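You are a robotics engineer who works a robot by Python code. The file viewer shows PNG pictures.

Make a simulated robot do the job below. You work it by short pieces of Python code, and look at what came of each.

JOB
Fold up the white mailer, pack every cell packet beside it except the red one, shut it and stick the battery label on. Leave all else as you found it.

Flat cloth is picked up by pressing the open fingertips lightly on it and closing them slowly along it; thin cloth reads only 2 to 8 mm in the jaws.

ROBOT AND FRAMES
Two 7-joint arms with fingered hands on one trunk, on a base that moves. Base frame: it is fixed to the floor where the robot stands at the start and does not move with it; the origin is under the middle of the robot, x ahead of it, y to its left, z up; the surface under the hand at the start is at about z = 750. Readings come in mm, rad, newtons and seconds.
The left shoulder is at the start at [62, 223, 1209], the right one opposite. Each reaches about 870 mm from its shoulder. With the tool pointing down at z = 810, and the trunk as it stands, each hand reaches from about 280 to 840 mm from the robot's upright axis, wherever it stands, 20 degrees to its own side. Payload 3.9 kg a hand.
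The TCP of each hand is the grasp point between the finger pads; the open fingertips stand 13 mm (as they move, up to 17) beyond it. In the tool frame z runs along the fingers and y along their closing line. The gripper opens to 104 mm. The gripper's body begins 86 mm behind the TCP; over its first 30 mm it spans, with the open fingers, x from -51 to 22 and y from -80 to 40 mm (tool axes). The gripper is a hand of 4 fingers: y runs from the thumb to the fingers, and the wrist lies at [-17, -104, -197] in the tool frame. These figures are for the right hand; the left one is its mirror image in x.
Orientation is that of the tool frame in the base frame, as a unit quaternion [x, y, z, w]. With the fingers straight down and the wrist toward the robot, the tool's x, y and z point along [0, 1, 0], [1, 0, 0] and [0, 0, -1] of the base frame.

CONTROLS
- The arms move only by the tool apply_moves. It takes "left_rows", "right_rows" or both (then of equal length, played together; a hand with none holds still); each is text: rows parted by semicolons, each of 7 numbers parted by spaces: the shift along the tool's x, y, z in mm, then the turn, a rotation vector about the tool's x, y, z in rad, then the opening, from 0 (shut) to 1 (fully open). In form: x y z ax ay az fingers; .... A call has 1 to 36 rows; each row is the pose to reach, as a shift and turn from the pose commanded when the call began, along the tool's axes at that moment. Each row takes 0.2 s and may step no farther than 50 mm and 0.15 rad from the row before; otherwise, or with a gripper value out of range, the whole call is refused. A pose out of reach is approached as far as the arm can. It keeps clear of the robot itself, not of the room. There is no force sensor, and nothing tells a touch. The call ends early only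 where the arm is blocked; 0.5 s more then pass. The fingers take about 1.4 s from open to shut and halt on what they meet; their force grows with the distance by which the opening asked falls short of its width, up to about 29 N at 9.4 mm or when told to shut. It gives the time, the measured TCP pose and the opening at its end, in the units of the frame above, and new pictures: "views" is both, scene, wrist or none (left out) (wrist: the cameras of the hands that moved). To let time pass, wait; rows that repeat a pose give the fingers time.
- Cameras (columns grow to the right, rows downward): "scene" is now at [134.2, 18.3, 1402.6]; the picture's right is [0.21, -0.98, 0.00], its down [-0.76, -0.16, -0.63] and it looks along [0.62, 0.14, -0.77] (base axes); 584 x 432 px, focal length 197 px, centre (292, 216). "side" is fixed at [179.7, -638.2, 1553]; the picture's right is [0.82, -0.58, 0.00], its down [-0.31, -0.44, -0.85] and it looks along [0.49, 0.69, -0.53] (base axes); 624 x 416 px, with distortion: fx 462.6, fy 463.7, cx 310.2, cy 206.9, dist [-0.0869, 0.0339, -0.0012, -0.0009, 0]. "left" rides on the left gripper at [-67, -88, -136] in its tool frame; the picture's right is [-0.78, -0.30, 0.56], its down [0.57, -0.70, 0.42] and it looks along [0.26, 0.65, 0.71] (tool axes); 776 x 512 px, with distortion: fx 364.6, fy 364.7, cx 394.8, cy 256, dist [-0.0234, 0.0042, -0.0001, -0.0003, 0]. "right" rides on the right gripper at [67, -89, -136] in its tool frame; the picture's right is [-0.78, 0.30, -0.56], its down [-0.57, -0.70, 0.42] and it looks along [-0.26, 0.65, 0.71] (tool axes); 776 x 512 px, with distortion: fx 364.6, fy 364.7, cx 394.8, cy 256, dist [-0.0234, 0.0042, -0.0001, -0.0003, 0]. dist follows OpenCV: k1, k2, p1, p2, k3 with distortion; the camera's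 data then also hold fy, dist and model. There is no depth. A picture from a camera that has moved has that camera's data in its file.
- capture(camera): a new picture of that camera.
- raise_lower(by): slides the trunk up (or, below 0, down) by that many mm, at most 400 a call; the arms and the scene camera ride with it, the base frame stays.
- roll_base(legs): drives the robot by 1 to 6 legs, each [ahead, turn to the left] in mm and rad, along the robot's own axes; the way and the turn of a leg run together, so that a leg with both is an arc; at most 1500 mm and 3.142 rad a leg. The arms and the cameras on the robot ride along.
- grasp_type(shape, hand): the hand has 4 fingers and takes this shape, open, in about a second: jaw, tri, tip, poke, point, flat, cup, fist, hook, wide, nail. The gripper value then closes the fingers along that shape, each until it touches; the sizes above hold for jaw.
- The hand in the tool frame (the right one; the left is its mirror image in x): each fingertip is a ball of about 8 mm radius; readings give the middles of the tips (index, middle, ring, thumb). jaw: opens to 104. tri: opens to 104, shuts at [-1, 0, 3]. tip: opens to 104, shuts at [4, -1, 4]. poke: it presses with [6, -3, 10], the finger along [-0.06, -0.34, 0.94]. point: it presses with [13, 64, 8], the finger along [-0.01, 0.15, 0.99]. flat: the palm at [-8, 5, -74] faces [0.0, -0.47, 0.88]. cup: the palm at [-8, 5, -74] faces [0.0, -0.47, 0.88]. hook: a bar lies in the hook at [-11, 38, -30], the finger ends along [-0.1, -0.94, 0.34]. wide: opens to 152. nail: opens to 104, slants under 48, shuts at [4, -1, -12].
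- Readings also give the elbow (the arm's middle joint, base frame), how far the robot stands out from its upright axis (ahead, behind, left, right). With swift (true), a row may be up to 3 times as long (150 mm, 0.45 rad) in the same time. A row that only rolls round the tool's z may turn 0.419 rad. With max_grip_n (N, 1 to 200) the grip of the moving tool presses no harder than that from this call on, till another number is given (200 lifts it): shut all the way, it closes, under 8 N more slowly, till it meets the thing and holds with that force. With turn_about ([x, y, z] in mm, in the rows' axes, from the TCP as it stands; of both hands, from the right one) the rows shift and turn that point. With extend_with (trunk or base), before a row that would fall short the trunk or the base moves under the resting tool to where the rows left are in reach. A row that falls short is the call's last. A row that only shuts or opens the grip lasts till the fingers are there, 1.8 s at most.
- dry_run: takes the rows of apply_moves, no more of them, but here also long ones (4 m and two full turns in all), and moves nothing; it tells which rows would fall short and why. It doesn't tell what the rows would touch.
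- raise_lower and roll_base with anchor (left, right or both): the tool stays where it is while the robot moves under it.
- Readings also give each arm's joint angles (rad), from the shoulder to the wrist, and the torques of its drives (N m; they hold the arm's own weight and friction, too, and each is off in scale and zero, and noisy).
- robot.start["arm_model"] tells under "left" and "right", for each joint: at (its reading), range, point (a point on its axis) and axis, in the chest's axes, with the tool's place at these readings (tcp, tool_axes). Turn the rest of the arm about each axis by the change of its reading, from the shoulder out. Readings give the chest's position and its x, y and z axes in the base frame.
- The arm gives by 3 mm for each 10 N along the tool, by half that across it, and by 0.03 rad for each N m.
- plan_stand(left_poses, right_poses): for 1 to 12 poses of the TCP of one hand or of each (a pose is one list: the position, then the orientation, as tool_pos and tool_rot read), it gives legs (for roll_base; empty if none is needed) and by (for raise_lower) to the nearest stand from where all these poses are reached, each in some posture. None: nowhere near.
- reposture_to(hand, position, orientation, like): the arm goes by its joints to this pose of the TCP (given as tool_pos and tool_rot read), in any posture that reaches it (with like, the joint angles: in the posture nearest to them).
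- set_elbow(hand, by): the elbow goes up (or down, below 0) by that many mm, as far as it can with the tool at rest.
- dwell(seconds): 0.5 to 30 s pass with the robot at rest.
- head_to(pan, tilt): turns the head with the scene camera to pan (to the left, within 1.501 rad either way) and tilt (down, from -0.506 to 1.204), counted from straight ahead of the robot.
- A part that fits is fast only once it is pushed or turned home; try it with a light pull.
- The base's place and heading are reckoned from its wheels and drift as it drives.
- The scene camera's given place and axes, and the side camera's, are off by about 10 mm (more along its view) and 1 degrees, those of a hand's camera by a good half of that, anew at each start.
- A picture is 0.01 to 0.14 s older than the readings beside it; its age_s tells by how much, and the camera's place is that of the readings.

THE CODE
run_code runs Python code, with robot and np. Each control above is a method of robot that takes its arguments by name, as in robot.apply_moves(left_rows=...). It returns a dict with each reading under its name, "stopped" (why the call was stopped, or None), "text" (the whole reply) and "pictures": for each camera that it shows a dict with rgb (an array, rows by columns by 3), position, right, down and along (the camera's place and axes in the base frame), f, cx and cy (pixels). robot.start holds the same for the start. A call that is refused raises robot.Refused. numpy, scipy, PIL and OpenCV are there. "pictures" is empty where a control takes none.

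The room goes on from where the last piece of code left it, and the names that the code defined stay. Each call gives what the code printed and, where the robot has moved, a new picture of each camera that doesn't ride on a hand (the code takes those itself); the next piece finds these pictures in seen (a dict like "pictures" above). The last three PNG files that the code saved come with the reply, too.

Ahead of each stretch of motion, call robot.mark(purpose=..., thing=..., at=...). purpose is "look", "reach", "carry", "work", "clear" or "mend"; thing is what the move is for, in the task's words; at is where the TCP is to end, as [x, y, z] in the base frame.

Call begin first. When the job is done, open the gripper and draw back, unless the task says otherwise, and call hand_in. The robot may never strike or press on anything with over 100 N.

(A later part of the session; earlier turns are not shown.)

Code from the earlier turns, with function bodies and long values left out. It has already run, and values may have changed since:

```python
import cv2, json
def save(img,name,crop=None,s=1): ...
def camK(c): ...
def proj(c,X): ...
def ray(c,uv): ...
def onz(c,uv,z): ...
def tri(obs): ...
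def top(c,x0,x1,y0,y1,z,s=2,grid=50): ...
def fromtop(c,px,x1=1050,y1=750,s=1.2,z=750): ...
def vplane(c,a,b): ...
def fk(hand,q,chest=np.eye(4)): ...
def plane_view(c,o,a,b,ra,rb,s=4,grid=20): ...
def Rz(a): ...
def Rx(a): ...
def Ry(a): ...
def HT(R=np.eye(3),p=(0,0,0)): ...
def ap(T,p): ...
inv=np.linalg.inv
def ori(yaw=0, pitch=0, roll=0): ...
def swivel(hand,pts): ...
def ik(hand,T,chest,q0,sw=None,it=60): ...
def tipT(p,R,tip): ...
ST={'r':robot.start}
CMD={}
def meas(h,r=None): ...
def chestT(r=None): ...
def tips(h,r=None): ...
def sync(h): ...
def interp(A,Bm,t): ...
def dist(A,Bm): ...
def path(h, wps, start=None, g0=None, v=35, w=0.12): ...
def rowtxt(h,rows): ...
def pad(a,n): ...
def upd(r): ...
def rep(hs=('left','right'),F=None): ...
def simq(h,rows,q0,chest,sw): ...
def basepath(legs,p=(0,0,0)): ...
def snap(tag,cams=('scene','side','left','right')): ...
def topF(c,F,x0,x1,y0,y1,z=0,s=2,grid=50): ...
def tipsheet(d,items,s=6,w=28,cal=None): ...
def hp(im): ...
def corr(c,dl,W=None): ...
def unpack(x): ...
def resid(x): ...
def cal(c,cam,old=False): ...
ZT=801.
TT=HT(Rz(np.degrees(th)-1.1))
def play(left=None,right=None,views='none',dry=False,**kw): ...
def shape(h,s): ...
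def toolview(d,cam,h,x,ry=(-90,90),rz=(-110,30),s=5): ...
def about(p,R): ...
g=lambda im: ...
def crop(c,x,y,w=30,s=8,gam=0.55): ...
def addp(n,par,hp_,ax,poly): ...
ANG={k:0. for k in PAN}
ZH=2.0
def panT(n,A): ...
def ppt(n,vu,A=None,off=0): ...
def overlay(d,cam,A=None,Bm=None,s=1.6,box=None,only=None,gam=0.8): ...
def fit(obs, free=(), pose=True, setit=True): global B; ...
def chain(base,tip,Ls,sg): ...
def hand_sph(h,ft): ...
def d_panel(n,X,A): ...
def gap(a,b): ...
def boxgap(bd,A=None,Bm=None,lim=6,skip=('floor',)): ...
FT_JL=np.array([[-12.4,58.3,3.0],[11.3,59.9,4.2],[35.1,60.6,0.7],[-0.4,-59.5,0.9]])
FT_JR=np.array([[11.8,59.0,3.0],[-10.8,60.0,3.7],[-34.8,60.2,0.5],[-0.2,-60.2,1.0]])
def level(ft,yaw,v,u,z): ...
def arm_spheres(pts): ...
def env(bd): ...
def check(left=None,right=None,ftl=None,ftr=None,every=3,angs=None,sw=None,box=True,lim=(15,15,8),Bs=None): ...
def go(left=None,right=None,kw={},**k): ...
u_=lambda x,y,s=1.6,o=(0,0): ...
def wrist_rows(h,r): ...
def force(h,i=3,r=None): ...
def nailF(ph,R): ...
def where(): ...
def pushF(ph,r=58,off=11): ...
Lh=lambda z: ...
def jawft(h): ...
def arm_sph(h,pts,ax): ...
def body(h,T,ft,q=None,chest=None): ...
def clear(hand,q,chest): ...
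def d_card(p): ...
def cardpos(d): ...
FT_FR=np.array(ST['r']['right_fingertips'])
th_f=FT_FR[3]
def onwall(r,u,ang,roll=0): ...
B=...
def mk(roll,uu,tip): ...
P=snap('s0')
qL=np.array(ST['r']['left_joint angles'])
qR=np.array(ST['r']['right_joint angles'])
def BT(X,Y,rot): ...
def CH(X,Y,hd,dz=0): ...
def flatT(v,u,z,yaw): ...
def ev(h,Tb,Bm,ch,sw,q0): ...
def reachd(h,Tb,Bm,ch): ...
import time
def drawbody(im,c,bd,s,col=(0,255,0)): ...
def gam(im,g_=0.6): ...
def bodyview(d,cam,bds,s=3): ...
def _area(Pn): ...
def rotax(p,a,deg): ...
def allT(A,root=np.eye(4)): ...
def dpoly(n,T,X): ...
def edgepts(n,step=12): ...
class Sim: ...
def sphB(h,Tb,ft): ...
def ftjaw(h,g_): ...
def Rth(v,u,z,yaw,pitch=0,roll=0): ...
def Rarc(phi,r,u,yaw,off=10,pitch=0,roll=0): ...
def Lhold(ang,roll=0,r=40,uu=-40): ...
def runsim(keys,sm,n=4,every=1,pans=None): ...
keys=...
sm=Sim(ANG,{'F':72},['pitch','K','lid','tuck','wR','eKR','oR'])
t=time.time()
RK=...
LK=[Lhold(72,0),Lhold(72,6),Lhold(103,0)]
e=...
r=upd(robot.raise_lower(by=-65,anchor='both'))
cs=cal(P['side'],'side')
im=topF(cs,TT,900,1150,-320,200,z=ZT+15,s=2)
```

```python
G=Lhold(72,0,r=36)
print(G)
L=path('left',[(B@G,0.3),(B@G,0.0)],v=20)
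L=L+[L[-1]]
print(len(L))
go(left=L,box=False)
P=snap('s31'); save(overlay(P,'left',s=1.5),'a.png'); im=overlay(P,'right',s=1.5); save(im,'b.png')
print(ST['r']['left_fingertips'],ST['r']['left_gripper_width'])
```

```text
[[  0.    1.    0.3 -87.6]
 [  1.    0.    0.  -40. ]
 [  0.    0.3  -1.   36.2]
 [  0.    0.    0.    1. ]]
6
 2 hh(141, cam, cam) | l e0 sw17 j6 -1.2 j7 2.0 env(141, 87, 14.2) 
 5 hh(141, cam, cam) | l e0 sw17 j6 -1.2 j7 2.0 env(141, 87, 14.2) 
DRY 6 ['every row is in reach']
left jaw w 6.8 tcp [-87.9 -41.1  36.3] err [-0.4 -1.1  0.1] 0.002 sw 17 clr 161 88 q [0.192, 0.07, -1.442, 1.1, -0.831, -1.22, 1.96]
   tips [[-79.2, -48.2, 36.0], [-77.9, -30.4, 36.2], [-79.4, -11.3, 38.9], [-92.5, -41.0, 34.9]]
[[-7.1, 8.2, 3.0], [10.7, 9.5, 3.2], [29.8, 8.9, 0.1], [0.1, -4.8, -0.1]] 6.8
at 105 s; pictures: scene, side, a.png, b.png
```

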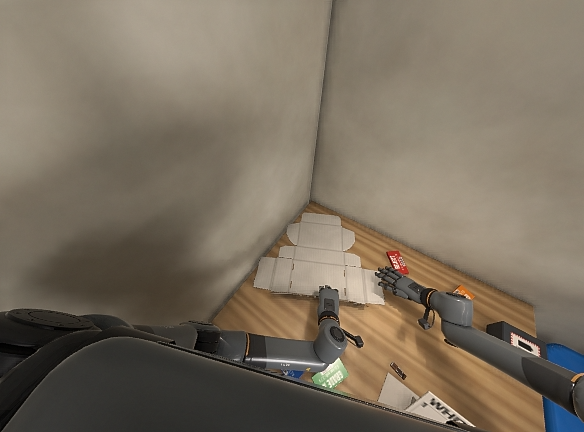

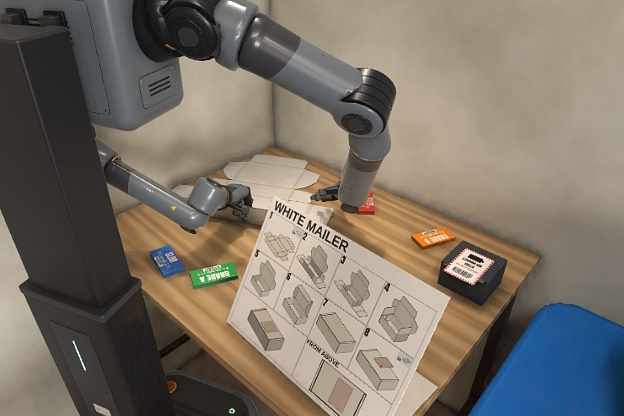

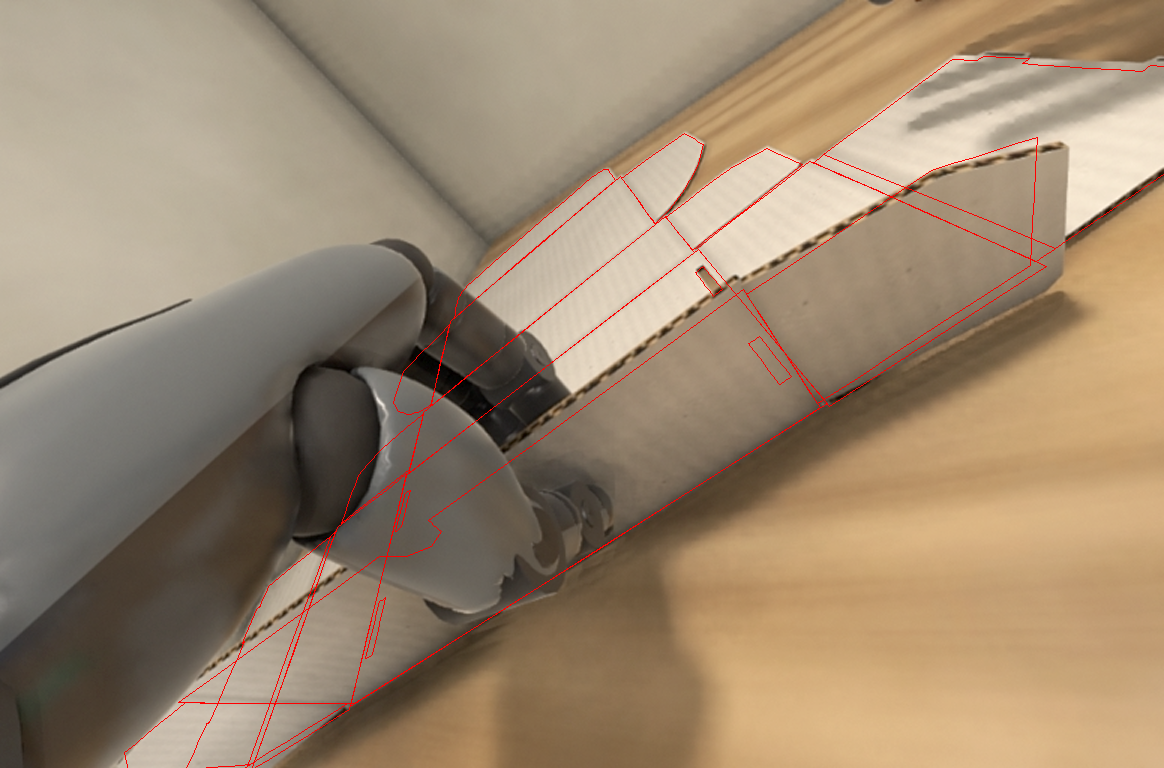

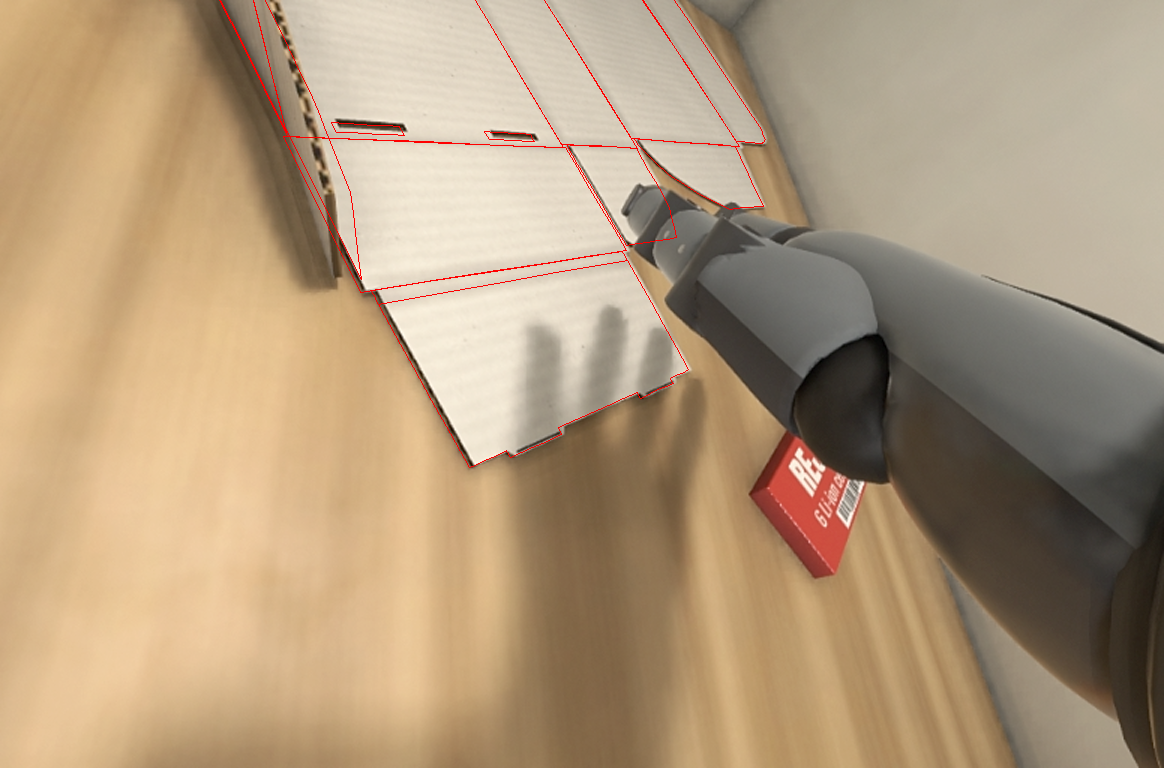

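```python
ANG['F']=77; ANG['eFR']=-18
Bt=BT(730,250,20); B0=B.copy(); Grel=inv(B)@CMD['left']
n=9; L=[]; Bs=[]
for i in range(1,n+1):
    t=(1-np.cos(np.pi*i/n))/2
    Bi=interp(B0,Bt,t)@about((0,118,0),Rx(-6.3*min(1,t*1.15))); Bs.append(Bi); L.append((Bi@Grel,0.0))
R=path('right',[(Bt@Rth(130,-222,62,44),1.0)],v=11)
print(len(R))
ok=check(L,R,ftr=FT_FR,ftl=np.array(ST['r']['left_fingertips']),every=2,Bs=Bs); print(ok)
print(play(L,R,dry=True))
```

```text
8
 1 hh(160, cam, cam) | l e0 sw17 j6 -1.2 j7 2.0 env(136, 82, 28.7) {F: (-4.2, iT)} | r e0 sw109 j6 0.2 j7 1.1 env(121, 178, 45.5) {}
 3 hh(191, cam, cam) | l e0 sw16 j6 -1.2 j7 2.0 env(126, 69, 34.5) {F: (-4.2, iT)} | r e0 sw109 j6 0.3 j7 1.1 env(134, 160, 39.1) {}
 5 hh(229, cam, cam) | l e0 sw15 j6 -1.2 j7 2.0 env(120, 55, 41.1) {F: (-4.2, iT)} | r e0 sw109 j6 0.3 j7 1.1 env(144, 141, 32.6) {}
 7 hh(247, palm, cam) | l e0 sw15 j6 -1.2 j7 2.0 env(116, 49, 43.5) {F: (-4.2, iT)} | r e0 sw107 j6 0.4 j7 1.1 env(147, 122, 26.2) {}
 8 hh(247, palm, cam) | l e0 sw15 j6 -1.2 j7 2.0 env(116, 48, 43.5) {F: (-4.2, iT)} | r e0 sw107 j6 0.4 j7 1.1 env(147, 122, 26.2) {}
True
DRY 9 ['every row is in reach']
{'stopped': None, 'text': 'every row is in reach\nleft fingertips at the last pose, as now bent (base frame): [[622.0, 310.0, 855.0], [613.0, 326.0, 853.0], [603.0, 342.0, 854.0], [607.0, 309.0, 853.0]]\nright fingertips at the last pose, as now bent (base frame): [[928.0, 296.0, 840.0], [958.0, 300.0, 835.0], [983.0, 284.0, 840.0], [894.0, 265.0, 863.0]]', 'every row is in reach': '', 'left fingertips at the last pose, as now bent (base frame)': [[622.0, 310.0, 855.0], [613.0, 326.0, 853.0], [603.0, 342.0, 854.0], [607.0, 309.0, 853.0]], 'right fingertips at the last pose, as now bent (base frame)': [[928.0, 296.0, 840.0], [958.0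, 300.0, 835.0], [983.0, 284.0, 840.0], [894.0, 265.0, 863.0]], 'pictures': {}}
at 105 s; pictures: scene, side
```

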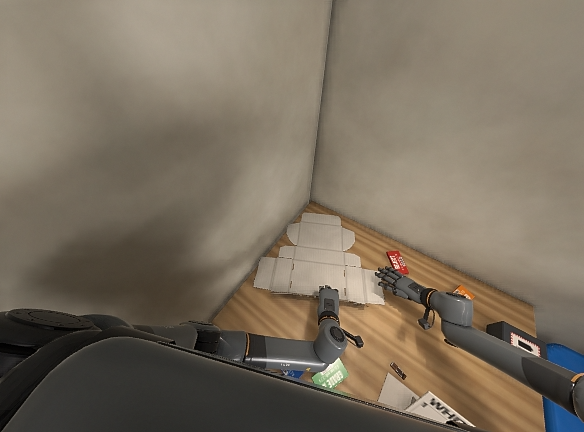

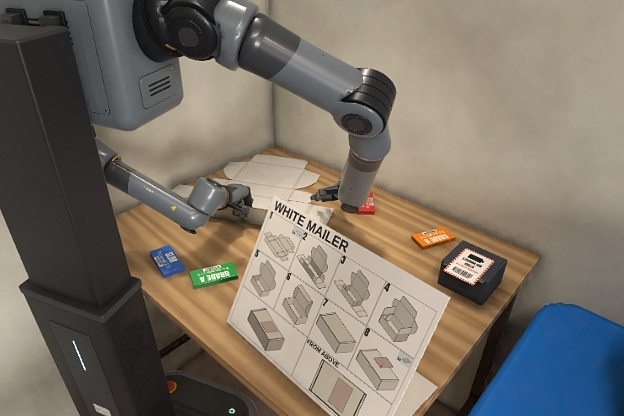

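```python
robot.mark(purpose='work',thing='white mailer: draw it clear of the wall and tip it so the lid edge rises',at=L[-1][0][:3,3].tolist())
play(L,R); B=Bt.copy(); rep()
P=snap('s32'); Br=Bs[-1]
save(overlay(P,'left',Bm=Br,s=1.5),'a.png'); save(overlay(P,'right',Bm=Br,s=1.5),'b.png'); save(overlay(P,'side',Bm=Br,s=4)[500:1100,600:1700],'c.png')
```

```text
left jaw w 6.6 tcp [-89.5 -35.8  53.3] err [-2.  -0.8 -0.1] 0.004 sw 14 clr 175 51 q [0.112, 0.236, -1.513, 1.337, -0.934, -1.175, 2.007]
   tips [[-80.5, -43.9, 54.3], [-81.7, -25.1, 52.7], [-81.6, -5.7, 54.0], [-94.1, -36.8, 52.0]]
right flat w 95.8 tcp [ 117.5 -291.6   15.2] err [-1.4 -0.7 -0.4] 0.004 sw 107 clr 147 525 q [0.579, 0.908, -1.545, 0.878, -0.017, 0.407, 1.117]
   tips [[174.1, -213.4, 39.0], [201.5, -227.3, 33.7], [215.1, -252.8, 39.2], [128.9, -222.8, 61.7]]
at 107 s; pictures: scene, side, a.png, b.png, c.png
```

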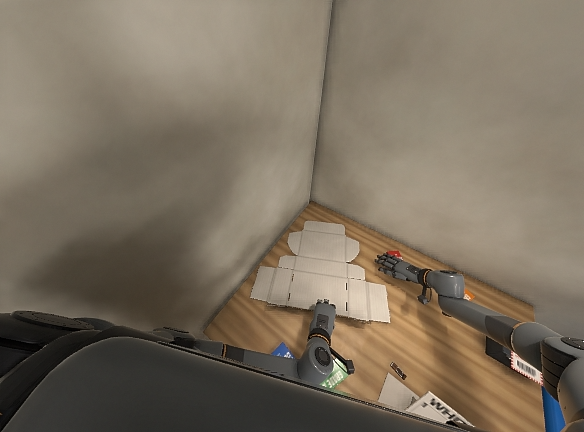

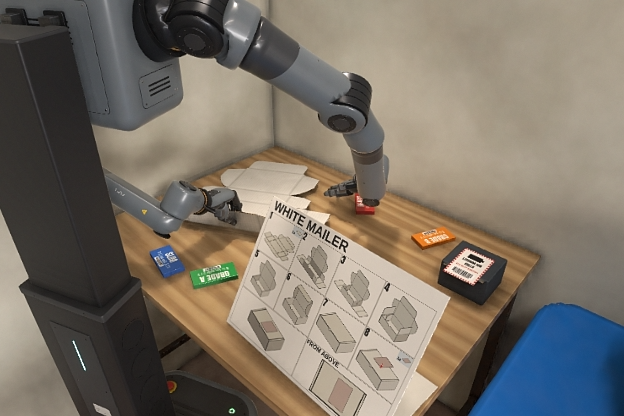

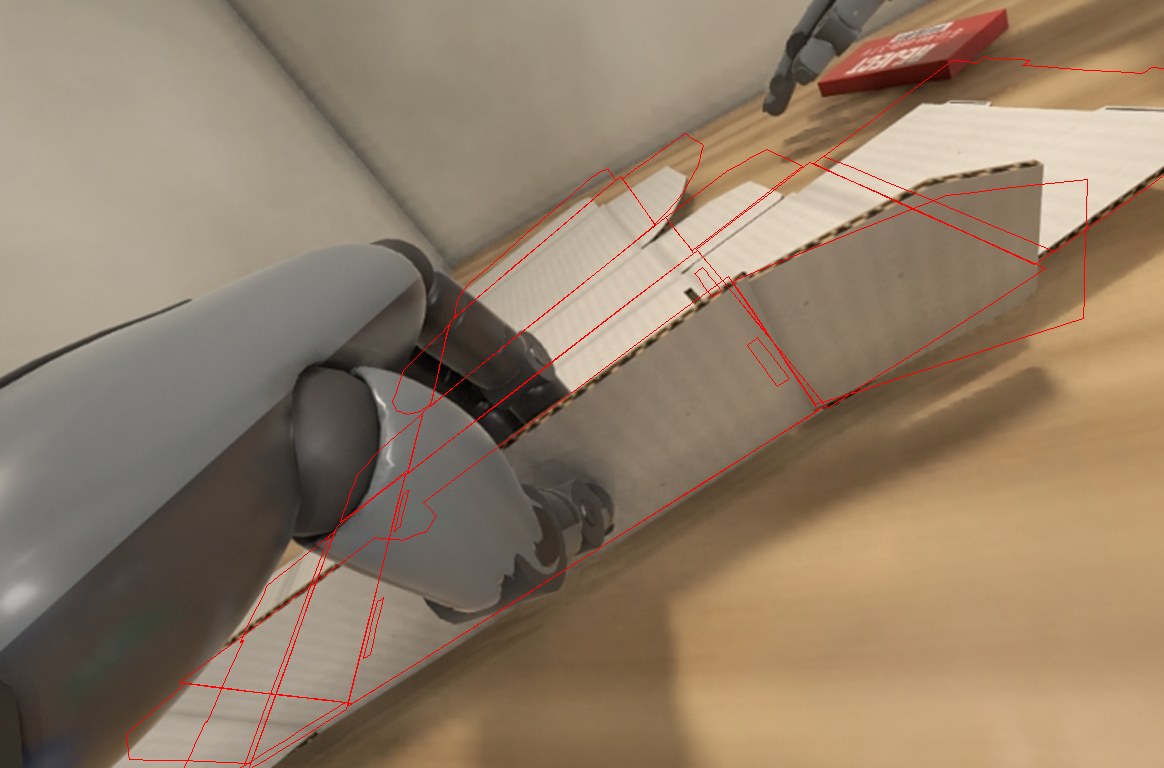

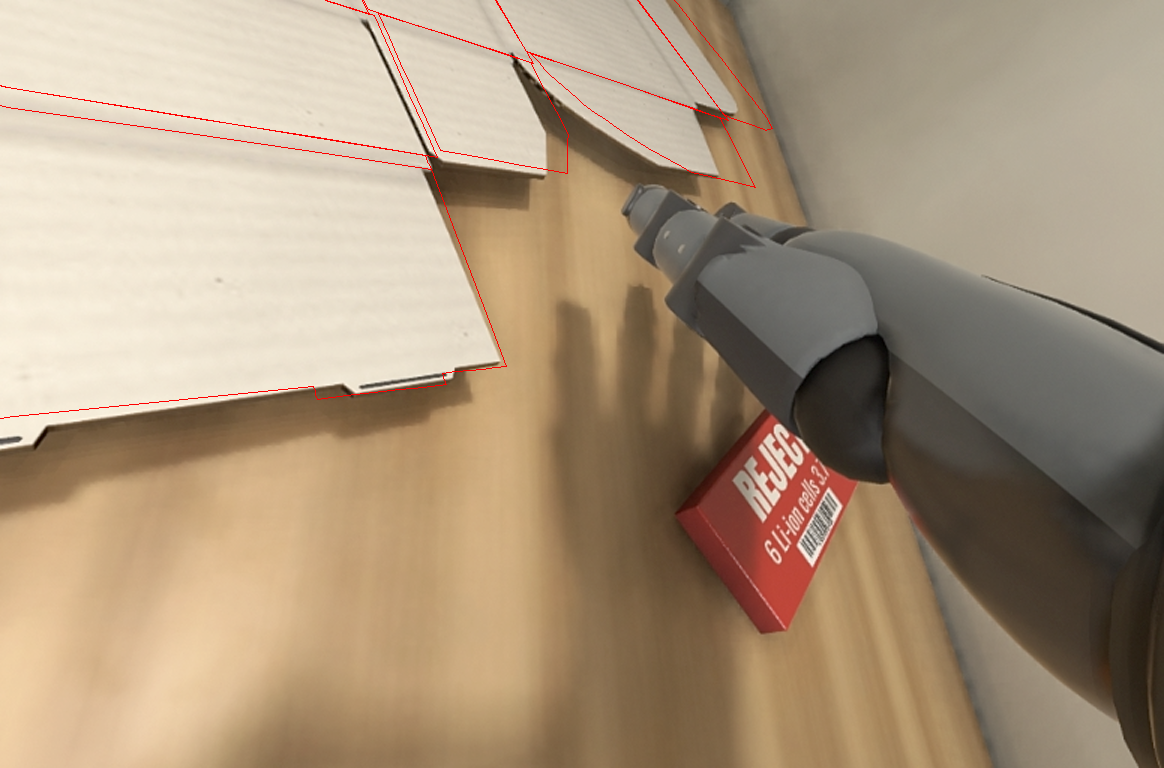

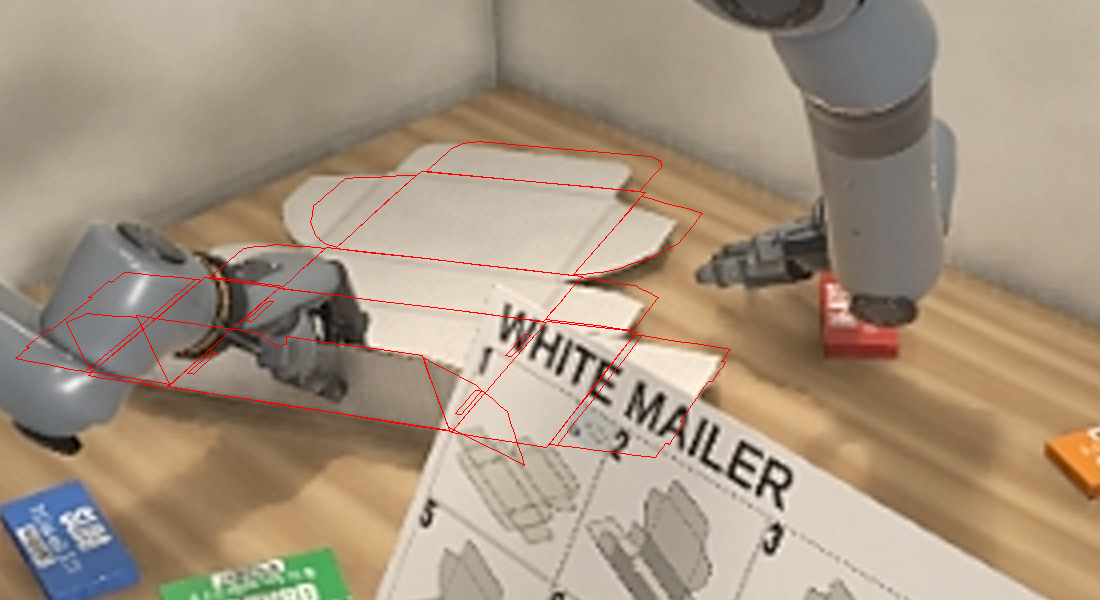

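```python
from scipy.optimize import least_squares
def px(x,y,s,ox=0,oy=0): return np.array([(x+ox+.5)/s-.5,(y+oy+.5)/s-.5])
def fit6(obs,free=(),dof=(0,1,2,3,4,5),B0=None,A0=None,pri=0.02,pr=True):
    B0=B if B0 is None else B0; A0=dict(ANG if A0 is None else A0)
    cams={}
    for d,cam,*_ in obs:
        if (id(d),cam) not in cams: cams[(id(d),cam)]=cal(d[cam],cam)
    def mk_(x):
        p=np.zeros(6); p[list(dof)]=x[:len(dof)]
        Bm=B0@HT(Rz(p[5])@Ry(p[4])@Rx(p[3]),p[:3]); A=dict(A0)
        for n,v in zip(free,x[len(dof):]): A[n]=A0.get(n,0)+v
        return Bm,A,p
    def f(x):
        Bm,A,p=mk_(x); Ts=allT(A,Bm); o=[]
        for d,cam,n,vu,uv in obs:
            o+=list(proj(cams[(id(d),cam)],ap(Ts[n],np.array([[vu[0],vu[1],ZH]])))[0]-uv)
        return np.r_[o,pri*x]
    s=least_squares(f,np.zeros(len(dof)+len(free))); Bm,A,p=mk_(s.x)
    if pr: print('pose',p.round(1),{n:round(float(A[n]),1) for n in free},'res',s.fun[:2*len(obs)].round(1))
    return Bm,A
d=P
obs=[(d,'right','wR',(267,-169),px(717,176,1.5)),(d,'right','eKR',(129,-186.5),px(544,177,1.5)),(d,'right','eKR',(79,-186.5),px(443,162,1.5)),(d,'right','iR',(70,-265.5),px(500,362,1.5)),
(d,'right','K',(79,-115.5),px(366,19,1.5)),(d,'right','lid',(148,-107.5),px(513,56,1.5)),(d,'right','lid',(286,-107.5),px(695,103,1.5)),
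(d,'left','wR',(267,-169),px(668,167,1.5)),(d,'left','eKR',(129,-186.5),px(750,181,1.5)),(d,'left','eKR',(79,-186.5),px(782,195,1.5)),(d,'left','iR',(70,-265.5),px(921,103,1.5)),
(d,'left','F',(-146.5,-115.5),px(742,273,1.5)),(d,'left','floor',(-75.5,-115.5),px(822,406,1.5)),
(d,'side','wR',(267,-169),px(678,218,4,600,500)),(d,'side','wL',(267,169),px(312,176,4,600,500)),(d,'side','iR',(70,-265.5),px(725,349,4,600,500))]
Bm,A=fit6(obs,free=('F','K','lid','oR','wR','eKR'))
Ts=allT(A,inv(B)@Bm)
for n,vu in [('wR',(267,-169)),('wR',(213,-169)),('wR',(185,-155)),('eKR',(129,-186.5)),('iR',(70,-265.5)),('floor',(-75.5,-118)),('floor',(-75.5,118)),('floor',(75.5,118)),('floor',(75.5,-118)),('wL',(267,169)),('tuck',(360,85)),('tuck',(360,-85))]:
    print(n,vu,ap(Ts[n],np.array([[*vu,ZH]]))[0])
```

```text
pose [-5.8  5.9 11.2 -4.3  2.7  3.9] {'F': 73.9, 'K': -0.6, 'lid': 4.6, 'oR': -1.6, 'wR': -4.8, 'eKR': -0.8} res [ 1.3  0.4  3.2  0.  -3.4 -1.8  4.1  0.6  2.7  0.2 -2.8 -0.8 -1.9 -1.9 -0.1  0.5  1.2  0.8  3.6 -0.2  3.   1.5  0.6 -0.6 -3.3  2.4 -0.2  1.4 -0.3  2.  -0.5  2.5]
wR (267, -169) [ 272.7 -143.3   15.8]
wR (213, -169) [ 218.9 -147.3   14.6]
wR (185, -155) [ 189.9 -135.4   14.1]
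eKR (129, -186.5) [ 136.2 -170.7   19.6]
iR (70, -265.5) [  83.  -253.5   25.7]
floor (-75.5, -118) [ -72.4 -116.5   25.6]
floor (-75.5, 118) [-89.5 118.2   7.8]
floor (75.5, 118) [ 61.  128.6   0.7]
floor (75.5, -118) [  78.  -106.1   18.5]
wL (267, 169) [248.2 193.   -4.6]
tuck (360, 85) [347.  116.4   3.8]
tuck (360, -85) [359.2 -52.7  16.7]
at 107 s; pictures: none, as the robot has not moved
```

```python
Bm32,A32=Bm,A
B=Bt@HT(Rz(3.9),(-5.8,5.9,0)); where(); ANG['eFR']=-7; ANG['F']=74
TL0=CMD['left'].copy()
L=[(B@about((0,140,0),Rx(-3.5*t))@inv(B)@TL0,0.) for t in (0.2,0.5,0.8,1,1,1)]
R=path('right',[(B@Rth(150,-200,38.5,42),1.0)],v=9)
print(len(R), ap(Rth(150,-200,38.5,42),FT_FR))
for T in [Rth(160,-85,42,50),Rarc(38,115,-80,58),Rarc(85,100,-80,74)]:
    q,e=ik('right',B@T,chestT(),np.array(ST['r']['right_joint angles'])); print(e,q)
go(L,R,ftr=FT_FR,ftl=np.array(ST['r']['left_fingertips']),box=False)
P=snap('s33')
save(gam(P['left']['rgb'],.8),'a.png',s=1.5); save(gam(P['right']['rgb'],.8),'b.png',s=1.5); save(cv2.resize(P['side']['rgb'],None,fx=4,fy=4,interpolation=cv2.INTER_CUBIC)[500:1100,600:1700],'c.png')
```

```text
T pos [722.5 253.6 801. ] rot 23.9
6 [[ 195.6 -192.1   15.9]
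 [ 222.5 -206.8   10.7]
 [ 235.3 -232.7   16.2]
 [ 150.  -200.    38.5]]
0.0022345646746388167 [ 0.7  0.5 -1.7  0.6 -0.   0.4  1.2]
0.002390247342541252 [ 0.8  0.5 -1.8  0.4 -0.   0.6  1.2]
0.00035307532799462425 [ 0.9  0.8 -1.8  0.9 -0.3  0.6  1.1]
 2 hh(238, i1, cam) | l e0 sw15 j6 -1.2 j7 2.0 env(123, 39, 52.1)  | r e0 sw103 j6 0.4 j7 1.1 env(137, 116, 14.5) 
 5 hh(227, i1, cam) | l e0 sw15 j6 -1.1 j7 2.0 env(125, 36, 54.2)  | r e0 sw95 j6 0.5 j7 1.1 env(122, 110, 2.7) 
DRY 6 ['every row is in reach']
left jaw w 6.6 tcp [-85.7 -33.   63.4] err [-1.3 -1.3 -0.6] 0.003 sw 15 clr 189 35 q [0.122, 0.29, -1.522, 1.41, -0.934, -1.164, 2.051]
   tips [[-77.2, -41.6, 64.9], [-75.7, -22.5, 62.3], [-74.6, -3.7, 61.7], [-90.3, -33.7, 62.2]]
right flat w 95.8 tcp [ 135.5 -269.2   -7.3] err [-1.  -0.8  0.6] 0.004 sw 97 clr 126 523 q [0.646, 0.686, -1.628, 0.593, 0.014, 0.487, 1.134]
   tips [[194.9, -193.1, 16.3], [221.7, -208.0, 11.1], [234.4, -233.9, 16.6], [149.3, -200.8, 39.0]]
at 109 s; pictures: scene, side, a.png, b.png, c.png
```

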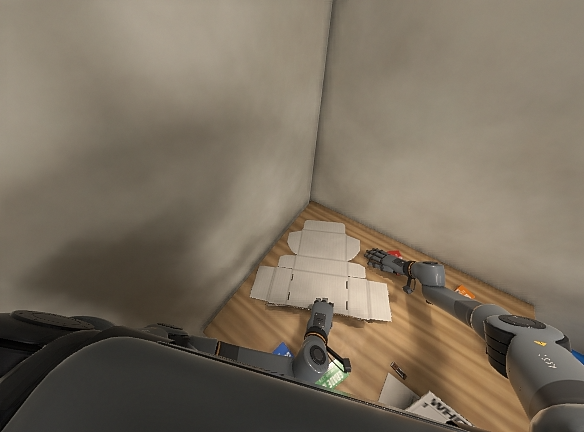

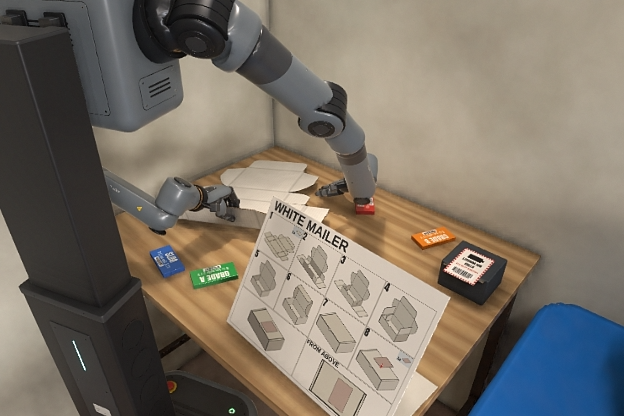

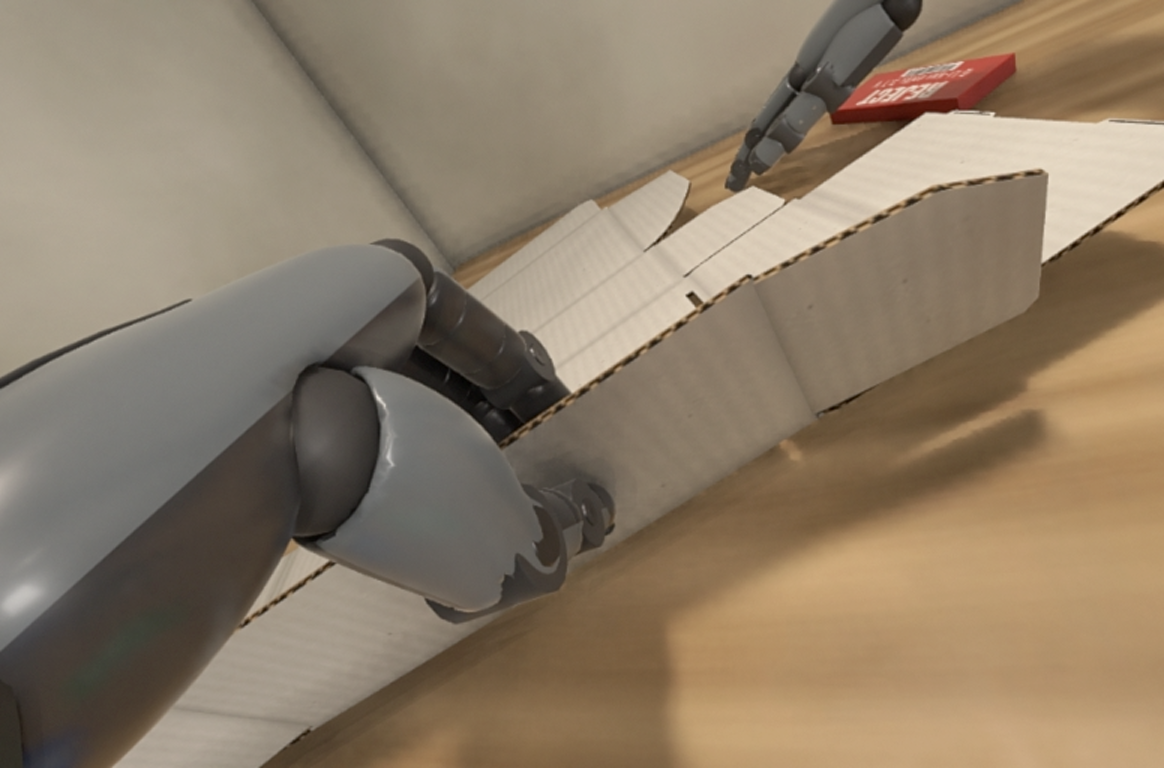

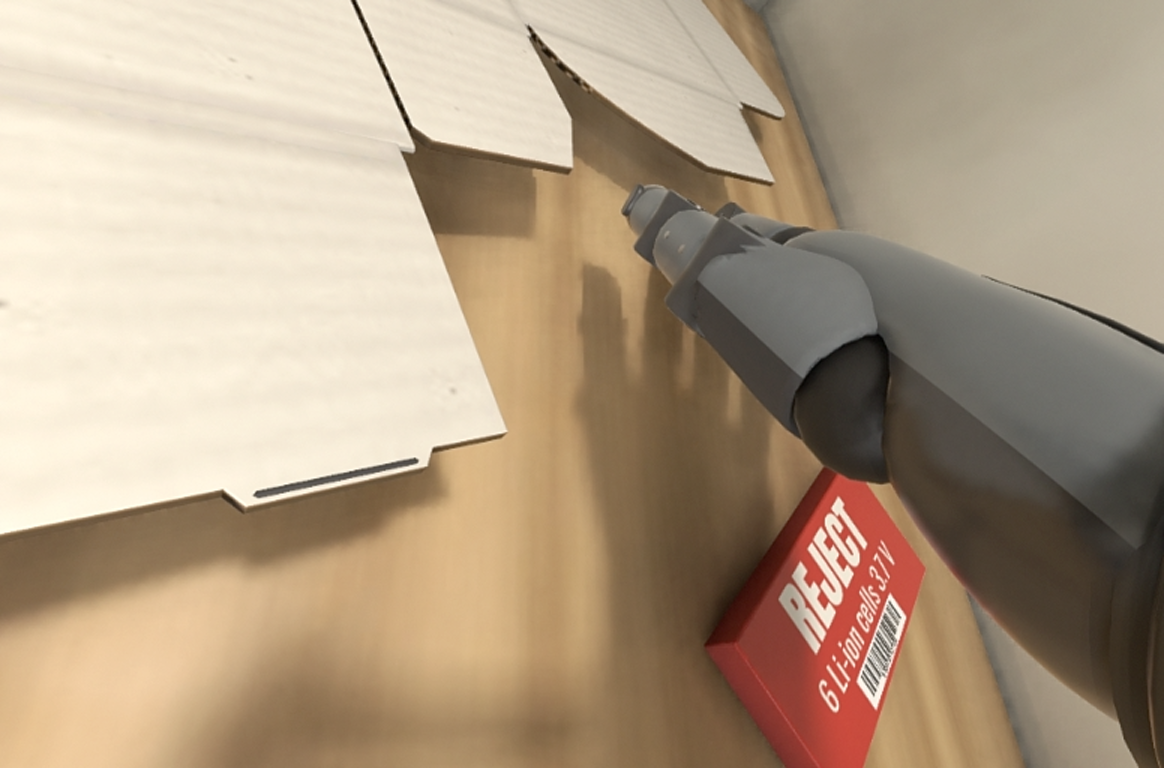

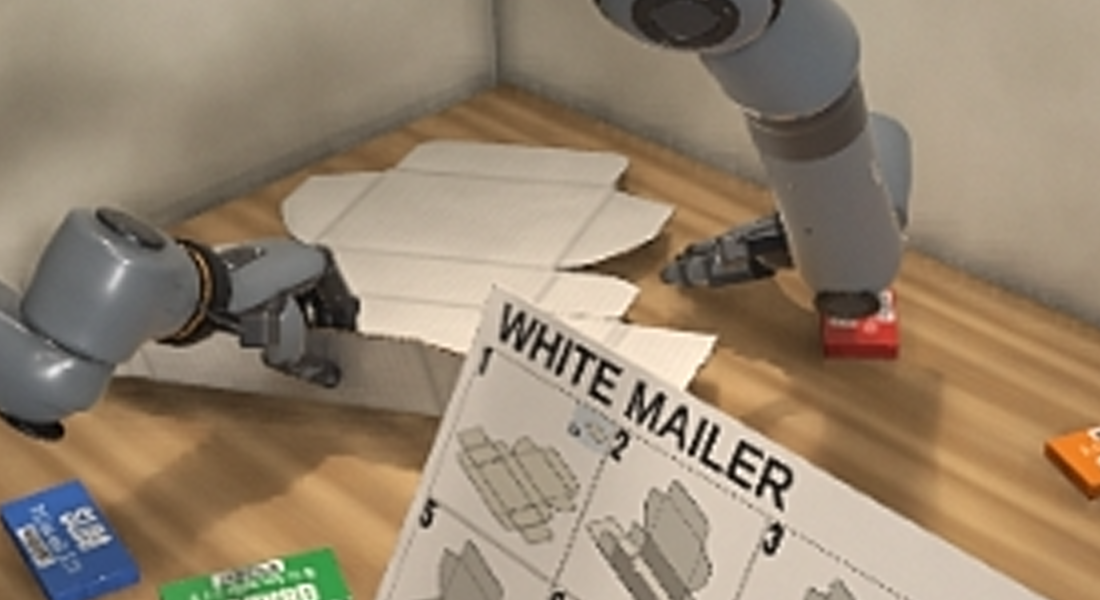

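```python
d=P
obs=[(d,'right','wR',(267,-169),px(773,182,1.5)),(d,'right','wR',(213,-169),px(706,167,1.5)),(d,'right','eKR',(129,-186.5),px(571,170,1.5)),(d,'right','iR',(70,-265.5),px(506,432,1.5)),
(d,'right','lid',(148,-107.5),px(528,27,1.5)),(d,'right','lid',(286,-107.5),px(741,103,1.5)),
(d,'left','wR',(267,-169),px(672,171,1.5)),(d,'left','wR',(213,-169),px(690,181,1.5)),(d,'left','eKR',(129,-186.5),px(751,187,1.5)),(d,'left','iR',(70,-265.5),px(924,113,1.5)),
(d,'left','F',(-146.5,-115.5),px(750,277,1.5)),(d,'left','floor',(-75.5,-115.5),px(817,415,1.5)),
(d,'side','wR',(267,-169),px(674,204,4,600,500)),(d,'side','wL',(267,169),px(312,176,4,600,500)),(d,'side','iR',(70,-265.5),px(717,336,4,600,500))]
Bm,A=fit6(obs,free=('F','K','lid','oR','wR','eKR'))
Ts=allT(A,inv(B)@Bm)
for n,vu in [('wR',(267,-169)),('wR',(213,-169)),('wR',(185,-155)),('eKR',(129,-186.5)),('iR',(70,-265.5)),('floor',(-75.5,-118)),('floor',(-75.5,118)),('floor',(75.5,118)),('floor',(75.5,-118)),('wL',(267,169)),('tuck',(360,85)),('tuck',(360,-85))]:
    print(n,vu,ap(Ts[n],np.array([[*vu,ZH]]))[0])
def tri2(lst):
    Am=np.zeros((3,3)); b=np.zeros(3); rs=[]
    for d,cam,uv in lst:
        c=cal(d[cam],cam); p=c['position']; q=onz(c,np.array([uv]),ZT); q=np.array(q).reshape(-1)[:3]; n=(q-p)/np.linalg.norm(q-p); M=np.eye(3)-np.outer(n,n); Am+=M; b+=M@p; rs.append((M,p))
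    X=np.linalg.solve(Am,b); return ap(inv(B),X[None])[0],[round(float(np.linalg.norm(M@(X-p))),1) for M,p in rs]
print(tri2([(d,'right',px(773,182,1.5)),(d,'left',px(672,171,1.5)),(d,'side',px(674,204,4,600,500))]))
print(tri2([(d,'right',px(706,167,1.5)),(d,'left',px(690,181,1.5))]))
print(tri2([(d,'right',px(571,170,1.5)),(d,'left',px(751,187,1.5))]))
```

```text
pose [ 1.8  4.1 20.8 -5.1  2.4 -0.4] {'F': 74.6, 'K': 0.2, 'lid': 2.3, 'oR': 0.1, 'wR': -1.8, 'eKR': 0.1} res [ 1.5  1.   0.8  1.6  1.   0.3  1.2  0.3 -2.2 -1.5 -2.8 -1.7 -1.2 -1.1  0.2  0.4  1.5 -0.2  1.6  0.8 -0.1  0.1 -1.9  1.   0.3  0.9 -0.5 -0.3  0.3  0.2]
wR (267, -169) [ 268.2 -165.6   30.3]
wR (213, -169) [ 214.2 -165.4   30.2]
wR (185, -155) [ 186.3 -151.4   29.3]
eKR (129, -186.5) [ 130.2 -182.4   34.2]
iR (70, -265.5) [  70.9 -260.6   43.7]
floor (-75.5, -118) [ -73.9 -112.7   36.3]
floor (-75.5, 118) [-73.1 122.4  15.4]
floor (75.5, 118) [ 77.8 121.3   9.2]
floor (75.5, -118) [  76.9 -113.8   30.1]
wL (267, 169) [269.4 171.2   2.3]
tuck (360, 85) [362.1  87.2  10. ]
tuck (360, -85) [361.5 -82.1  25.1]
(array([ 267.5, -165.1,   30.7]), [0.7, 2.3, 2.8])
(array([ 212.7, -165.1,   31.1]), [0.1, 0.1])
(array([ 130.7, -181.4,   34. ]), [0.6, 0.6])
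at 109 s; pictures: none, as the robot has not moved
```

```python
Bm33,A33=Bm,A
root=inv(B)@Bm33
def Rix(v,u,z,yaw,pitch=0,roll=0):
    R=ori(yaw,pitch,roll); T=tipT((v,u,z),R,FT_FR[0]); T[2,3]+=z-ap(T,FT_FR)[:,2].min(); return T
qR=np.array(ST['r']['right_joint angles']); ch=chestT()
for (v,yaw,pi_,ro) in [(210,50,0,0),(215,52,8,-14),(210,58,8,-16),(220,55,12,-16),(205,62,6,-18)]:
    ks=[inv(B)@CMD['right'],Rix(v,-178,11.5,yaw,pi_,ro),Rix(v,-60,12,yaw+3,pi_,ro)]
    print((v,yaw,pi_,ro),'tips',ap(ks[1],FT_FR).round().tolist(),[(round(e),round(q[3],2)) for q,e in [ik('right',B@k,ch,qR) for k in ks]])
    sm=Sim({**A33,'eKR':0,'wR':-1},{'F':72},['K','lid','tuck','wR','eKR','wL','pitch'])
    for a,b,n in [(ks[0],ks[1],3),(ks[1],ks[2],20)]:
        for i in range(1,n+1):
            T=interp(a,b,i/n); S=sphB('right',T,FT_FR); sm.step(S,root,pans=['floor','K','lid','tuck','wR','wL','eKR','iR','oR'])
            Ts=allT(sm.A,root); dd,Lc=dpoly('wR',Ts['wR'],S[[39],:3]); de,Le=dpoly('eKR',Ts['eKR'],S[30:40,:3])
            if n==20 and i%3==2: print('   th',S[39,:3].round(),'wing d %.0f h %.0f'%(dd[0],Lc[0,2]-ZH),'ear gap %.0f'%(de-S[30:40,3]).min(),sm.txt())
```

```text
(210, 50, 0, 0) tips [[210.0, -178.0, 17.0], [239.0, -189.0, 12.0], [255.0, -213.0, 17.0], [166.0, -192.0, 39.0]] [(0, np.float64(0.55)), (26, np.float64(0.19)), (0, np.float64(0.39))]
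   th [ 166. -181.   39.] wing d 37 h 4 ear gap 25 K=5 lid=-0 tuck=-0 wR=5 eKR=-1 wL=5 pitch=-3 | wR<7@(207,-173,-7) 0.1N
   th [ 166. -163.   39.] wing d 25 h -11 ear gap 19 K=5 lid=0 tuck=-1 wR=22 eKR=-1 wL=5 pitch=-3 | wR<4@(199,-170,-8) 0.6N
   th [ 166. -146.   40.] wing d 17 h -15 ear gap 11 K=7 lid=-0 tuck=-1 wR=27 eKR=-1 wL=-1 pitch=-1 | wR<3@(197,-156,-11) 0.5N
   th [ 166. -129.   40.] wing d 17 h -17 ear gap 6 K=7 lid=-2 tuck=-1 wR=25 eKR=-1 wL=-1 pitch=2 | wR<2@(189,-149,-11) 0.6N
   th [ 167. -111.   40.] wing d 18 h -18 ear gap 5 K=6 lid=-4 tuck=-1 wR=26 eKR=-1 wL=-1 pitch=5 | wR<1@(182,-144,-12) 0.8N
   th [167. -94.  40.] wing d 32 h -22 ear gap 4 K=7 lid=-5 tuck=-1 wR=31 eKR=-1 wL=-1 pitch=9 | wR<44@(176,-143,-18) 0.7N
   th [167. -77.  40.] wing d 51 h -25 ear gap 3 K=7 lid=-7 tuck=-1 wR=29 eKR=-1 wL=-1 pitch=12 | wR<43@(168,-139,-18) 0.7N
(215, 52, 8, -14) tips [[215.0, -178.0, 12.0], [244.0, -187.0, 15.0], [260.0, -210.0, 26.0], [167.0, -194.0, 22.0]] [(0, np.float64(0.55)), (11, np.float64(0.11)), (0, np.float64(0.38))]
   th [ 167. -182.   22.] wing d 36 h -10 ear gap 25 K=5 lid=-0 tuck=-0 wR=3 eKR=-1 wL=5 pitch=-3 | wR<6@(207,-175,-6) 0.1N
   th [ 167. -165.   22.] wing d 29 h -22 ear gap 18 K=5 lid=0 tuck=-1 wR=17 eKR=-1 wL=5 pitch=-3 | wR<4@(198,-167,-10) 0.4N
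   th [ 167. -148.   22.] wing d 25 h -25 ear gap 16 K=6 lid=-1 tuck=-1 wR=23 eKR=-1 wL=-1 pitch=-2 | wR<3@(194,-154,-11) 0.5N
   th [ 168. -130.   22.] wing d 26 h -26 ear gap 12 K=6 lid=-3 tuck=-1 wR=21 eKR=-1 wL=-1 pitch=1 | wR<2@(185,-148,-11) 0.6N
   th [ 168. -113.   22.] wing d 28 h -28 ear gap 7 K=5 lid=-5 tuck=-1 wR=19 eKR=-1 wL=-1 pitch=4 | wR<1@(176,-142,-12) 0.6N
   th [168. -96.  22.] wing d 31 h -18 ear gap 1 K=11 lid=-6 tuck=-1 wR=38 eKR=4 wL=-1 pitch=3 | lid<2@(185,-114,-9) 0.0N; wR<44@(166,-143,-18) 1.0N; eKR<31@(150,-181,-6) 1.4N
   th [168. -78.  22.] wing d 49 h -19 ear gap 1 K=31 lid=-1 tuck=-1 wR=35 eKR=3 wL=-1 pitch=-2 | wR<43@(165,-138,-18) 1.2N; eKR<42@(157,-158,+10) 1.6N
(210, 58, 8, -16) tips [[210.0, -178.0, 12.0], [240.0, -184.0, 16.0], [257.0, -205.0, 28.0], [164.0, -199.0, 21.0]] [(0, np.float64(0.55)), (38, np.float64(0.09)), (0, np.float64(0.33))]
   th [ 164. -187.   21.] wing d 42 h -7 ear gap 24 K=5 lid=-0 tuck=-0 wR=-1 eKR=-1 wL=5 pitch=-3 | wR<7@(204,-173,-6) 0.0N
   th [ 164. -170.   21.] wing d 33 h -22 ear gap 16 K=5 lid=-0 tuck=-1 wR=14 eKR=-1 wL=5 pitch=-3 | wR<4@(194,-169,-7) 0.4N
   th [ 164. -152.   21.] wing d 29 h -28 ear gap 14 K=6 lid=-2 tuck=-1 wR=23 eKR=-1 wL=0 pitch=-2 | wR<3@(190,-156,-11) 0.5N
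   th [ 164. -135.   21.] wing d 28 h -28 ear gap 18 K=5 lid=-4 tuck=-1 wR=22 eKR=-1 wL=-1 pitch=1 | wR<2@(182,-150,-11) 0.6N
   th [ 165. -118.   21.] wing d 27 h -27 ear gap 11 K=6 lid=-3 tuck=-1 wR=23 eKR=-1 wL=-1 pitch=2 | wR<1@(174,-146,-12) 0.6N
   th [ 165. -100.   21.] wing d 32 h -25 ear gap 6 K=3 lid=-8 tuck=-1 wR=32 eKR=-1 wL=-1 pitch=6 | wR<44@(165,-147,-17) 1.0N
   th [165. -83.  21.] wing d 52 h -36 ear gap 1 K=4 lid=-4 tuck=-1 wR=21 eKR=-27 wL=-1 pitch=10 | wR<44@(166,-128,-18) 1.0N; eKR<31@(153,-172,+9) 3.1N; iR<56@(47,-211,+25) 0.5N
(220, 55, 12, -16) tips [[220.0, -178.0, 12.0], [250.0, -185.0, 17.0], [266.0, -207.0, 28.0], [173.0, -197.0, 18.0]] [(0, np.float64(0.55)), (50, np.float64(0.13)), (32, np.float64(0.46))]
   th [ 173. -186.   18.] wing d 38 h -15 ear gap 32 K=5 lid=-0 tuck=-0 wR=3 eKR=-1 wL=5 pitch=-3 | wR<6@(211,-176,-7) 0.1N
   th [ 173. -169.   18.] wing d 30 h -25 ear gap 25 K=5 lid=0 tuck=-1 wR=15 eKR=-1 wL=5 pitch=-3 | wR<4@(203,-169,-10) 0.3N
   th [ 173. -151.   18.] wing d 27 h -27 ear gap 23 K=6 lid=-0 tuck=-1 wR=22 eKR=-1 wL=1 pitch=-3 | wR<3@(199,-156,-11) 0.5N
   th [ 173. -134.   18.] wing d 27 h -27 ear gap 23 K=6 lid=-1 tuck=-1 wR=20 eKR=-1 wL=-1 pitch=-0 | wR<2@(190,-151,-11) 0.5N
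   th [ 174. -117.   18.] wing d 27 h -27 ear gap 16 K=6 lid=-2 tuck=-1 wR=20 eKR=-1 wL=-1 pitch=1 | wR<1@(181,-146,-12) 0.5N
   th [174. -99.  19.] wing d 30 h -22 ear gap 10 K=9 lid=-5 tuck=-1 wR=32 eKR=-1 wL=-1 pitch=3 | wR<44@(172,-148,-18) 0.8N; iR<56@(45,-224,+25) 0.2N
   th [174. -82.  19.] wing d 49 h -32 ear gap 3 K=16 lid=-2 tuck=-1 wR=22 eKR=-12 wL=-1 pitch=3 | wR<44@(172,-128,-18) 0.9N; eKR<42@(154,-162,+14) 0.2N; iR<56@(46,-208,+25) 0.3N
(205, 62, 6, -18) tips [[205.0, -178.0, 12.0], [235.0, -182.0, 17.0], [254.0, -201.0, 30.0], [160.0, -201.0, 21.0]] [(0, np.float64(0.55)), (38, np.float64(0.09)), (0, np.float64(0.28))]
   th [ 160. -189.   21.] wing d 46 h -7 ear gap 22 K=5 lid=-0 tuck=-0 wR=-1 eKR=-1 wL=5 pitch=-3 | 
   th [ 160. -172.   22.] wing d 36 h -22 ear gap 14 K=5 lid=0 tuck=-1 wR=14 eKR=-1 wL=5 pitch=-3 | wR<5@(194,-162,-10) 0.3N
   th [ 160. -155.   22.] wing d 32 h -29 ear gap 11 K=5 lid=-2 tuck=-1 wR=23 eKR=-1 wL=0 pitch=-1 | wR<3@(186,-155,-11) 0.5N
   th [ 161. -137.   22.] wing d 29 h -29 ear gap 15 K=5 lid=-3 tuck=-1 wR=23 eKR=-1 wL=-1 pitch=1 | wR<2@(178,-151,-11) 0.6N
   th [ 161. -120.   22.] wing d 27 h -27 ear gap 11 K=7 lid=-1 tuck=-1 wR=26 eKR=-1 wL=-1 pitch=2 | wR<11@(193,-157,-12) 0.6N
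   th [ 161. -103.   22.] wing d 31 h -24 ear gap 6 K=5 lid=-5 tuck=-1 wR=34 eKR=-1 wL=-1 pitch=5 | wR<49@(182,-158,-17) 0.8N
   th [161. -85.  22.] wing d 51 h -35 ear gap 1 K=5 lid=-4 tuck=-1 wR=25 eKR=-23 wL=-1 pitch=10 | wR<44@(165,-127,-18) 1.1N; eKR<43@(156,-146,+12) 1.3N
at 109 s; pictures: none, as the robot has not moved
```

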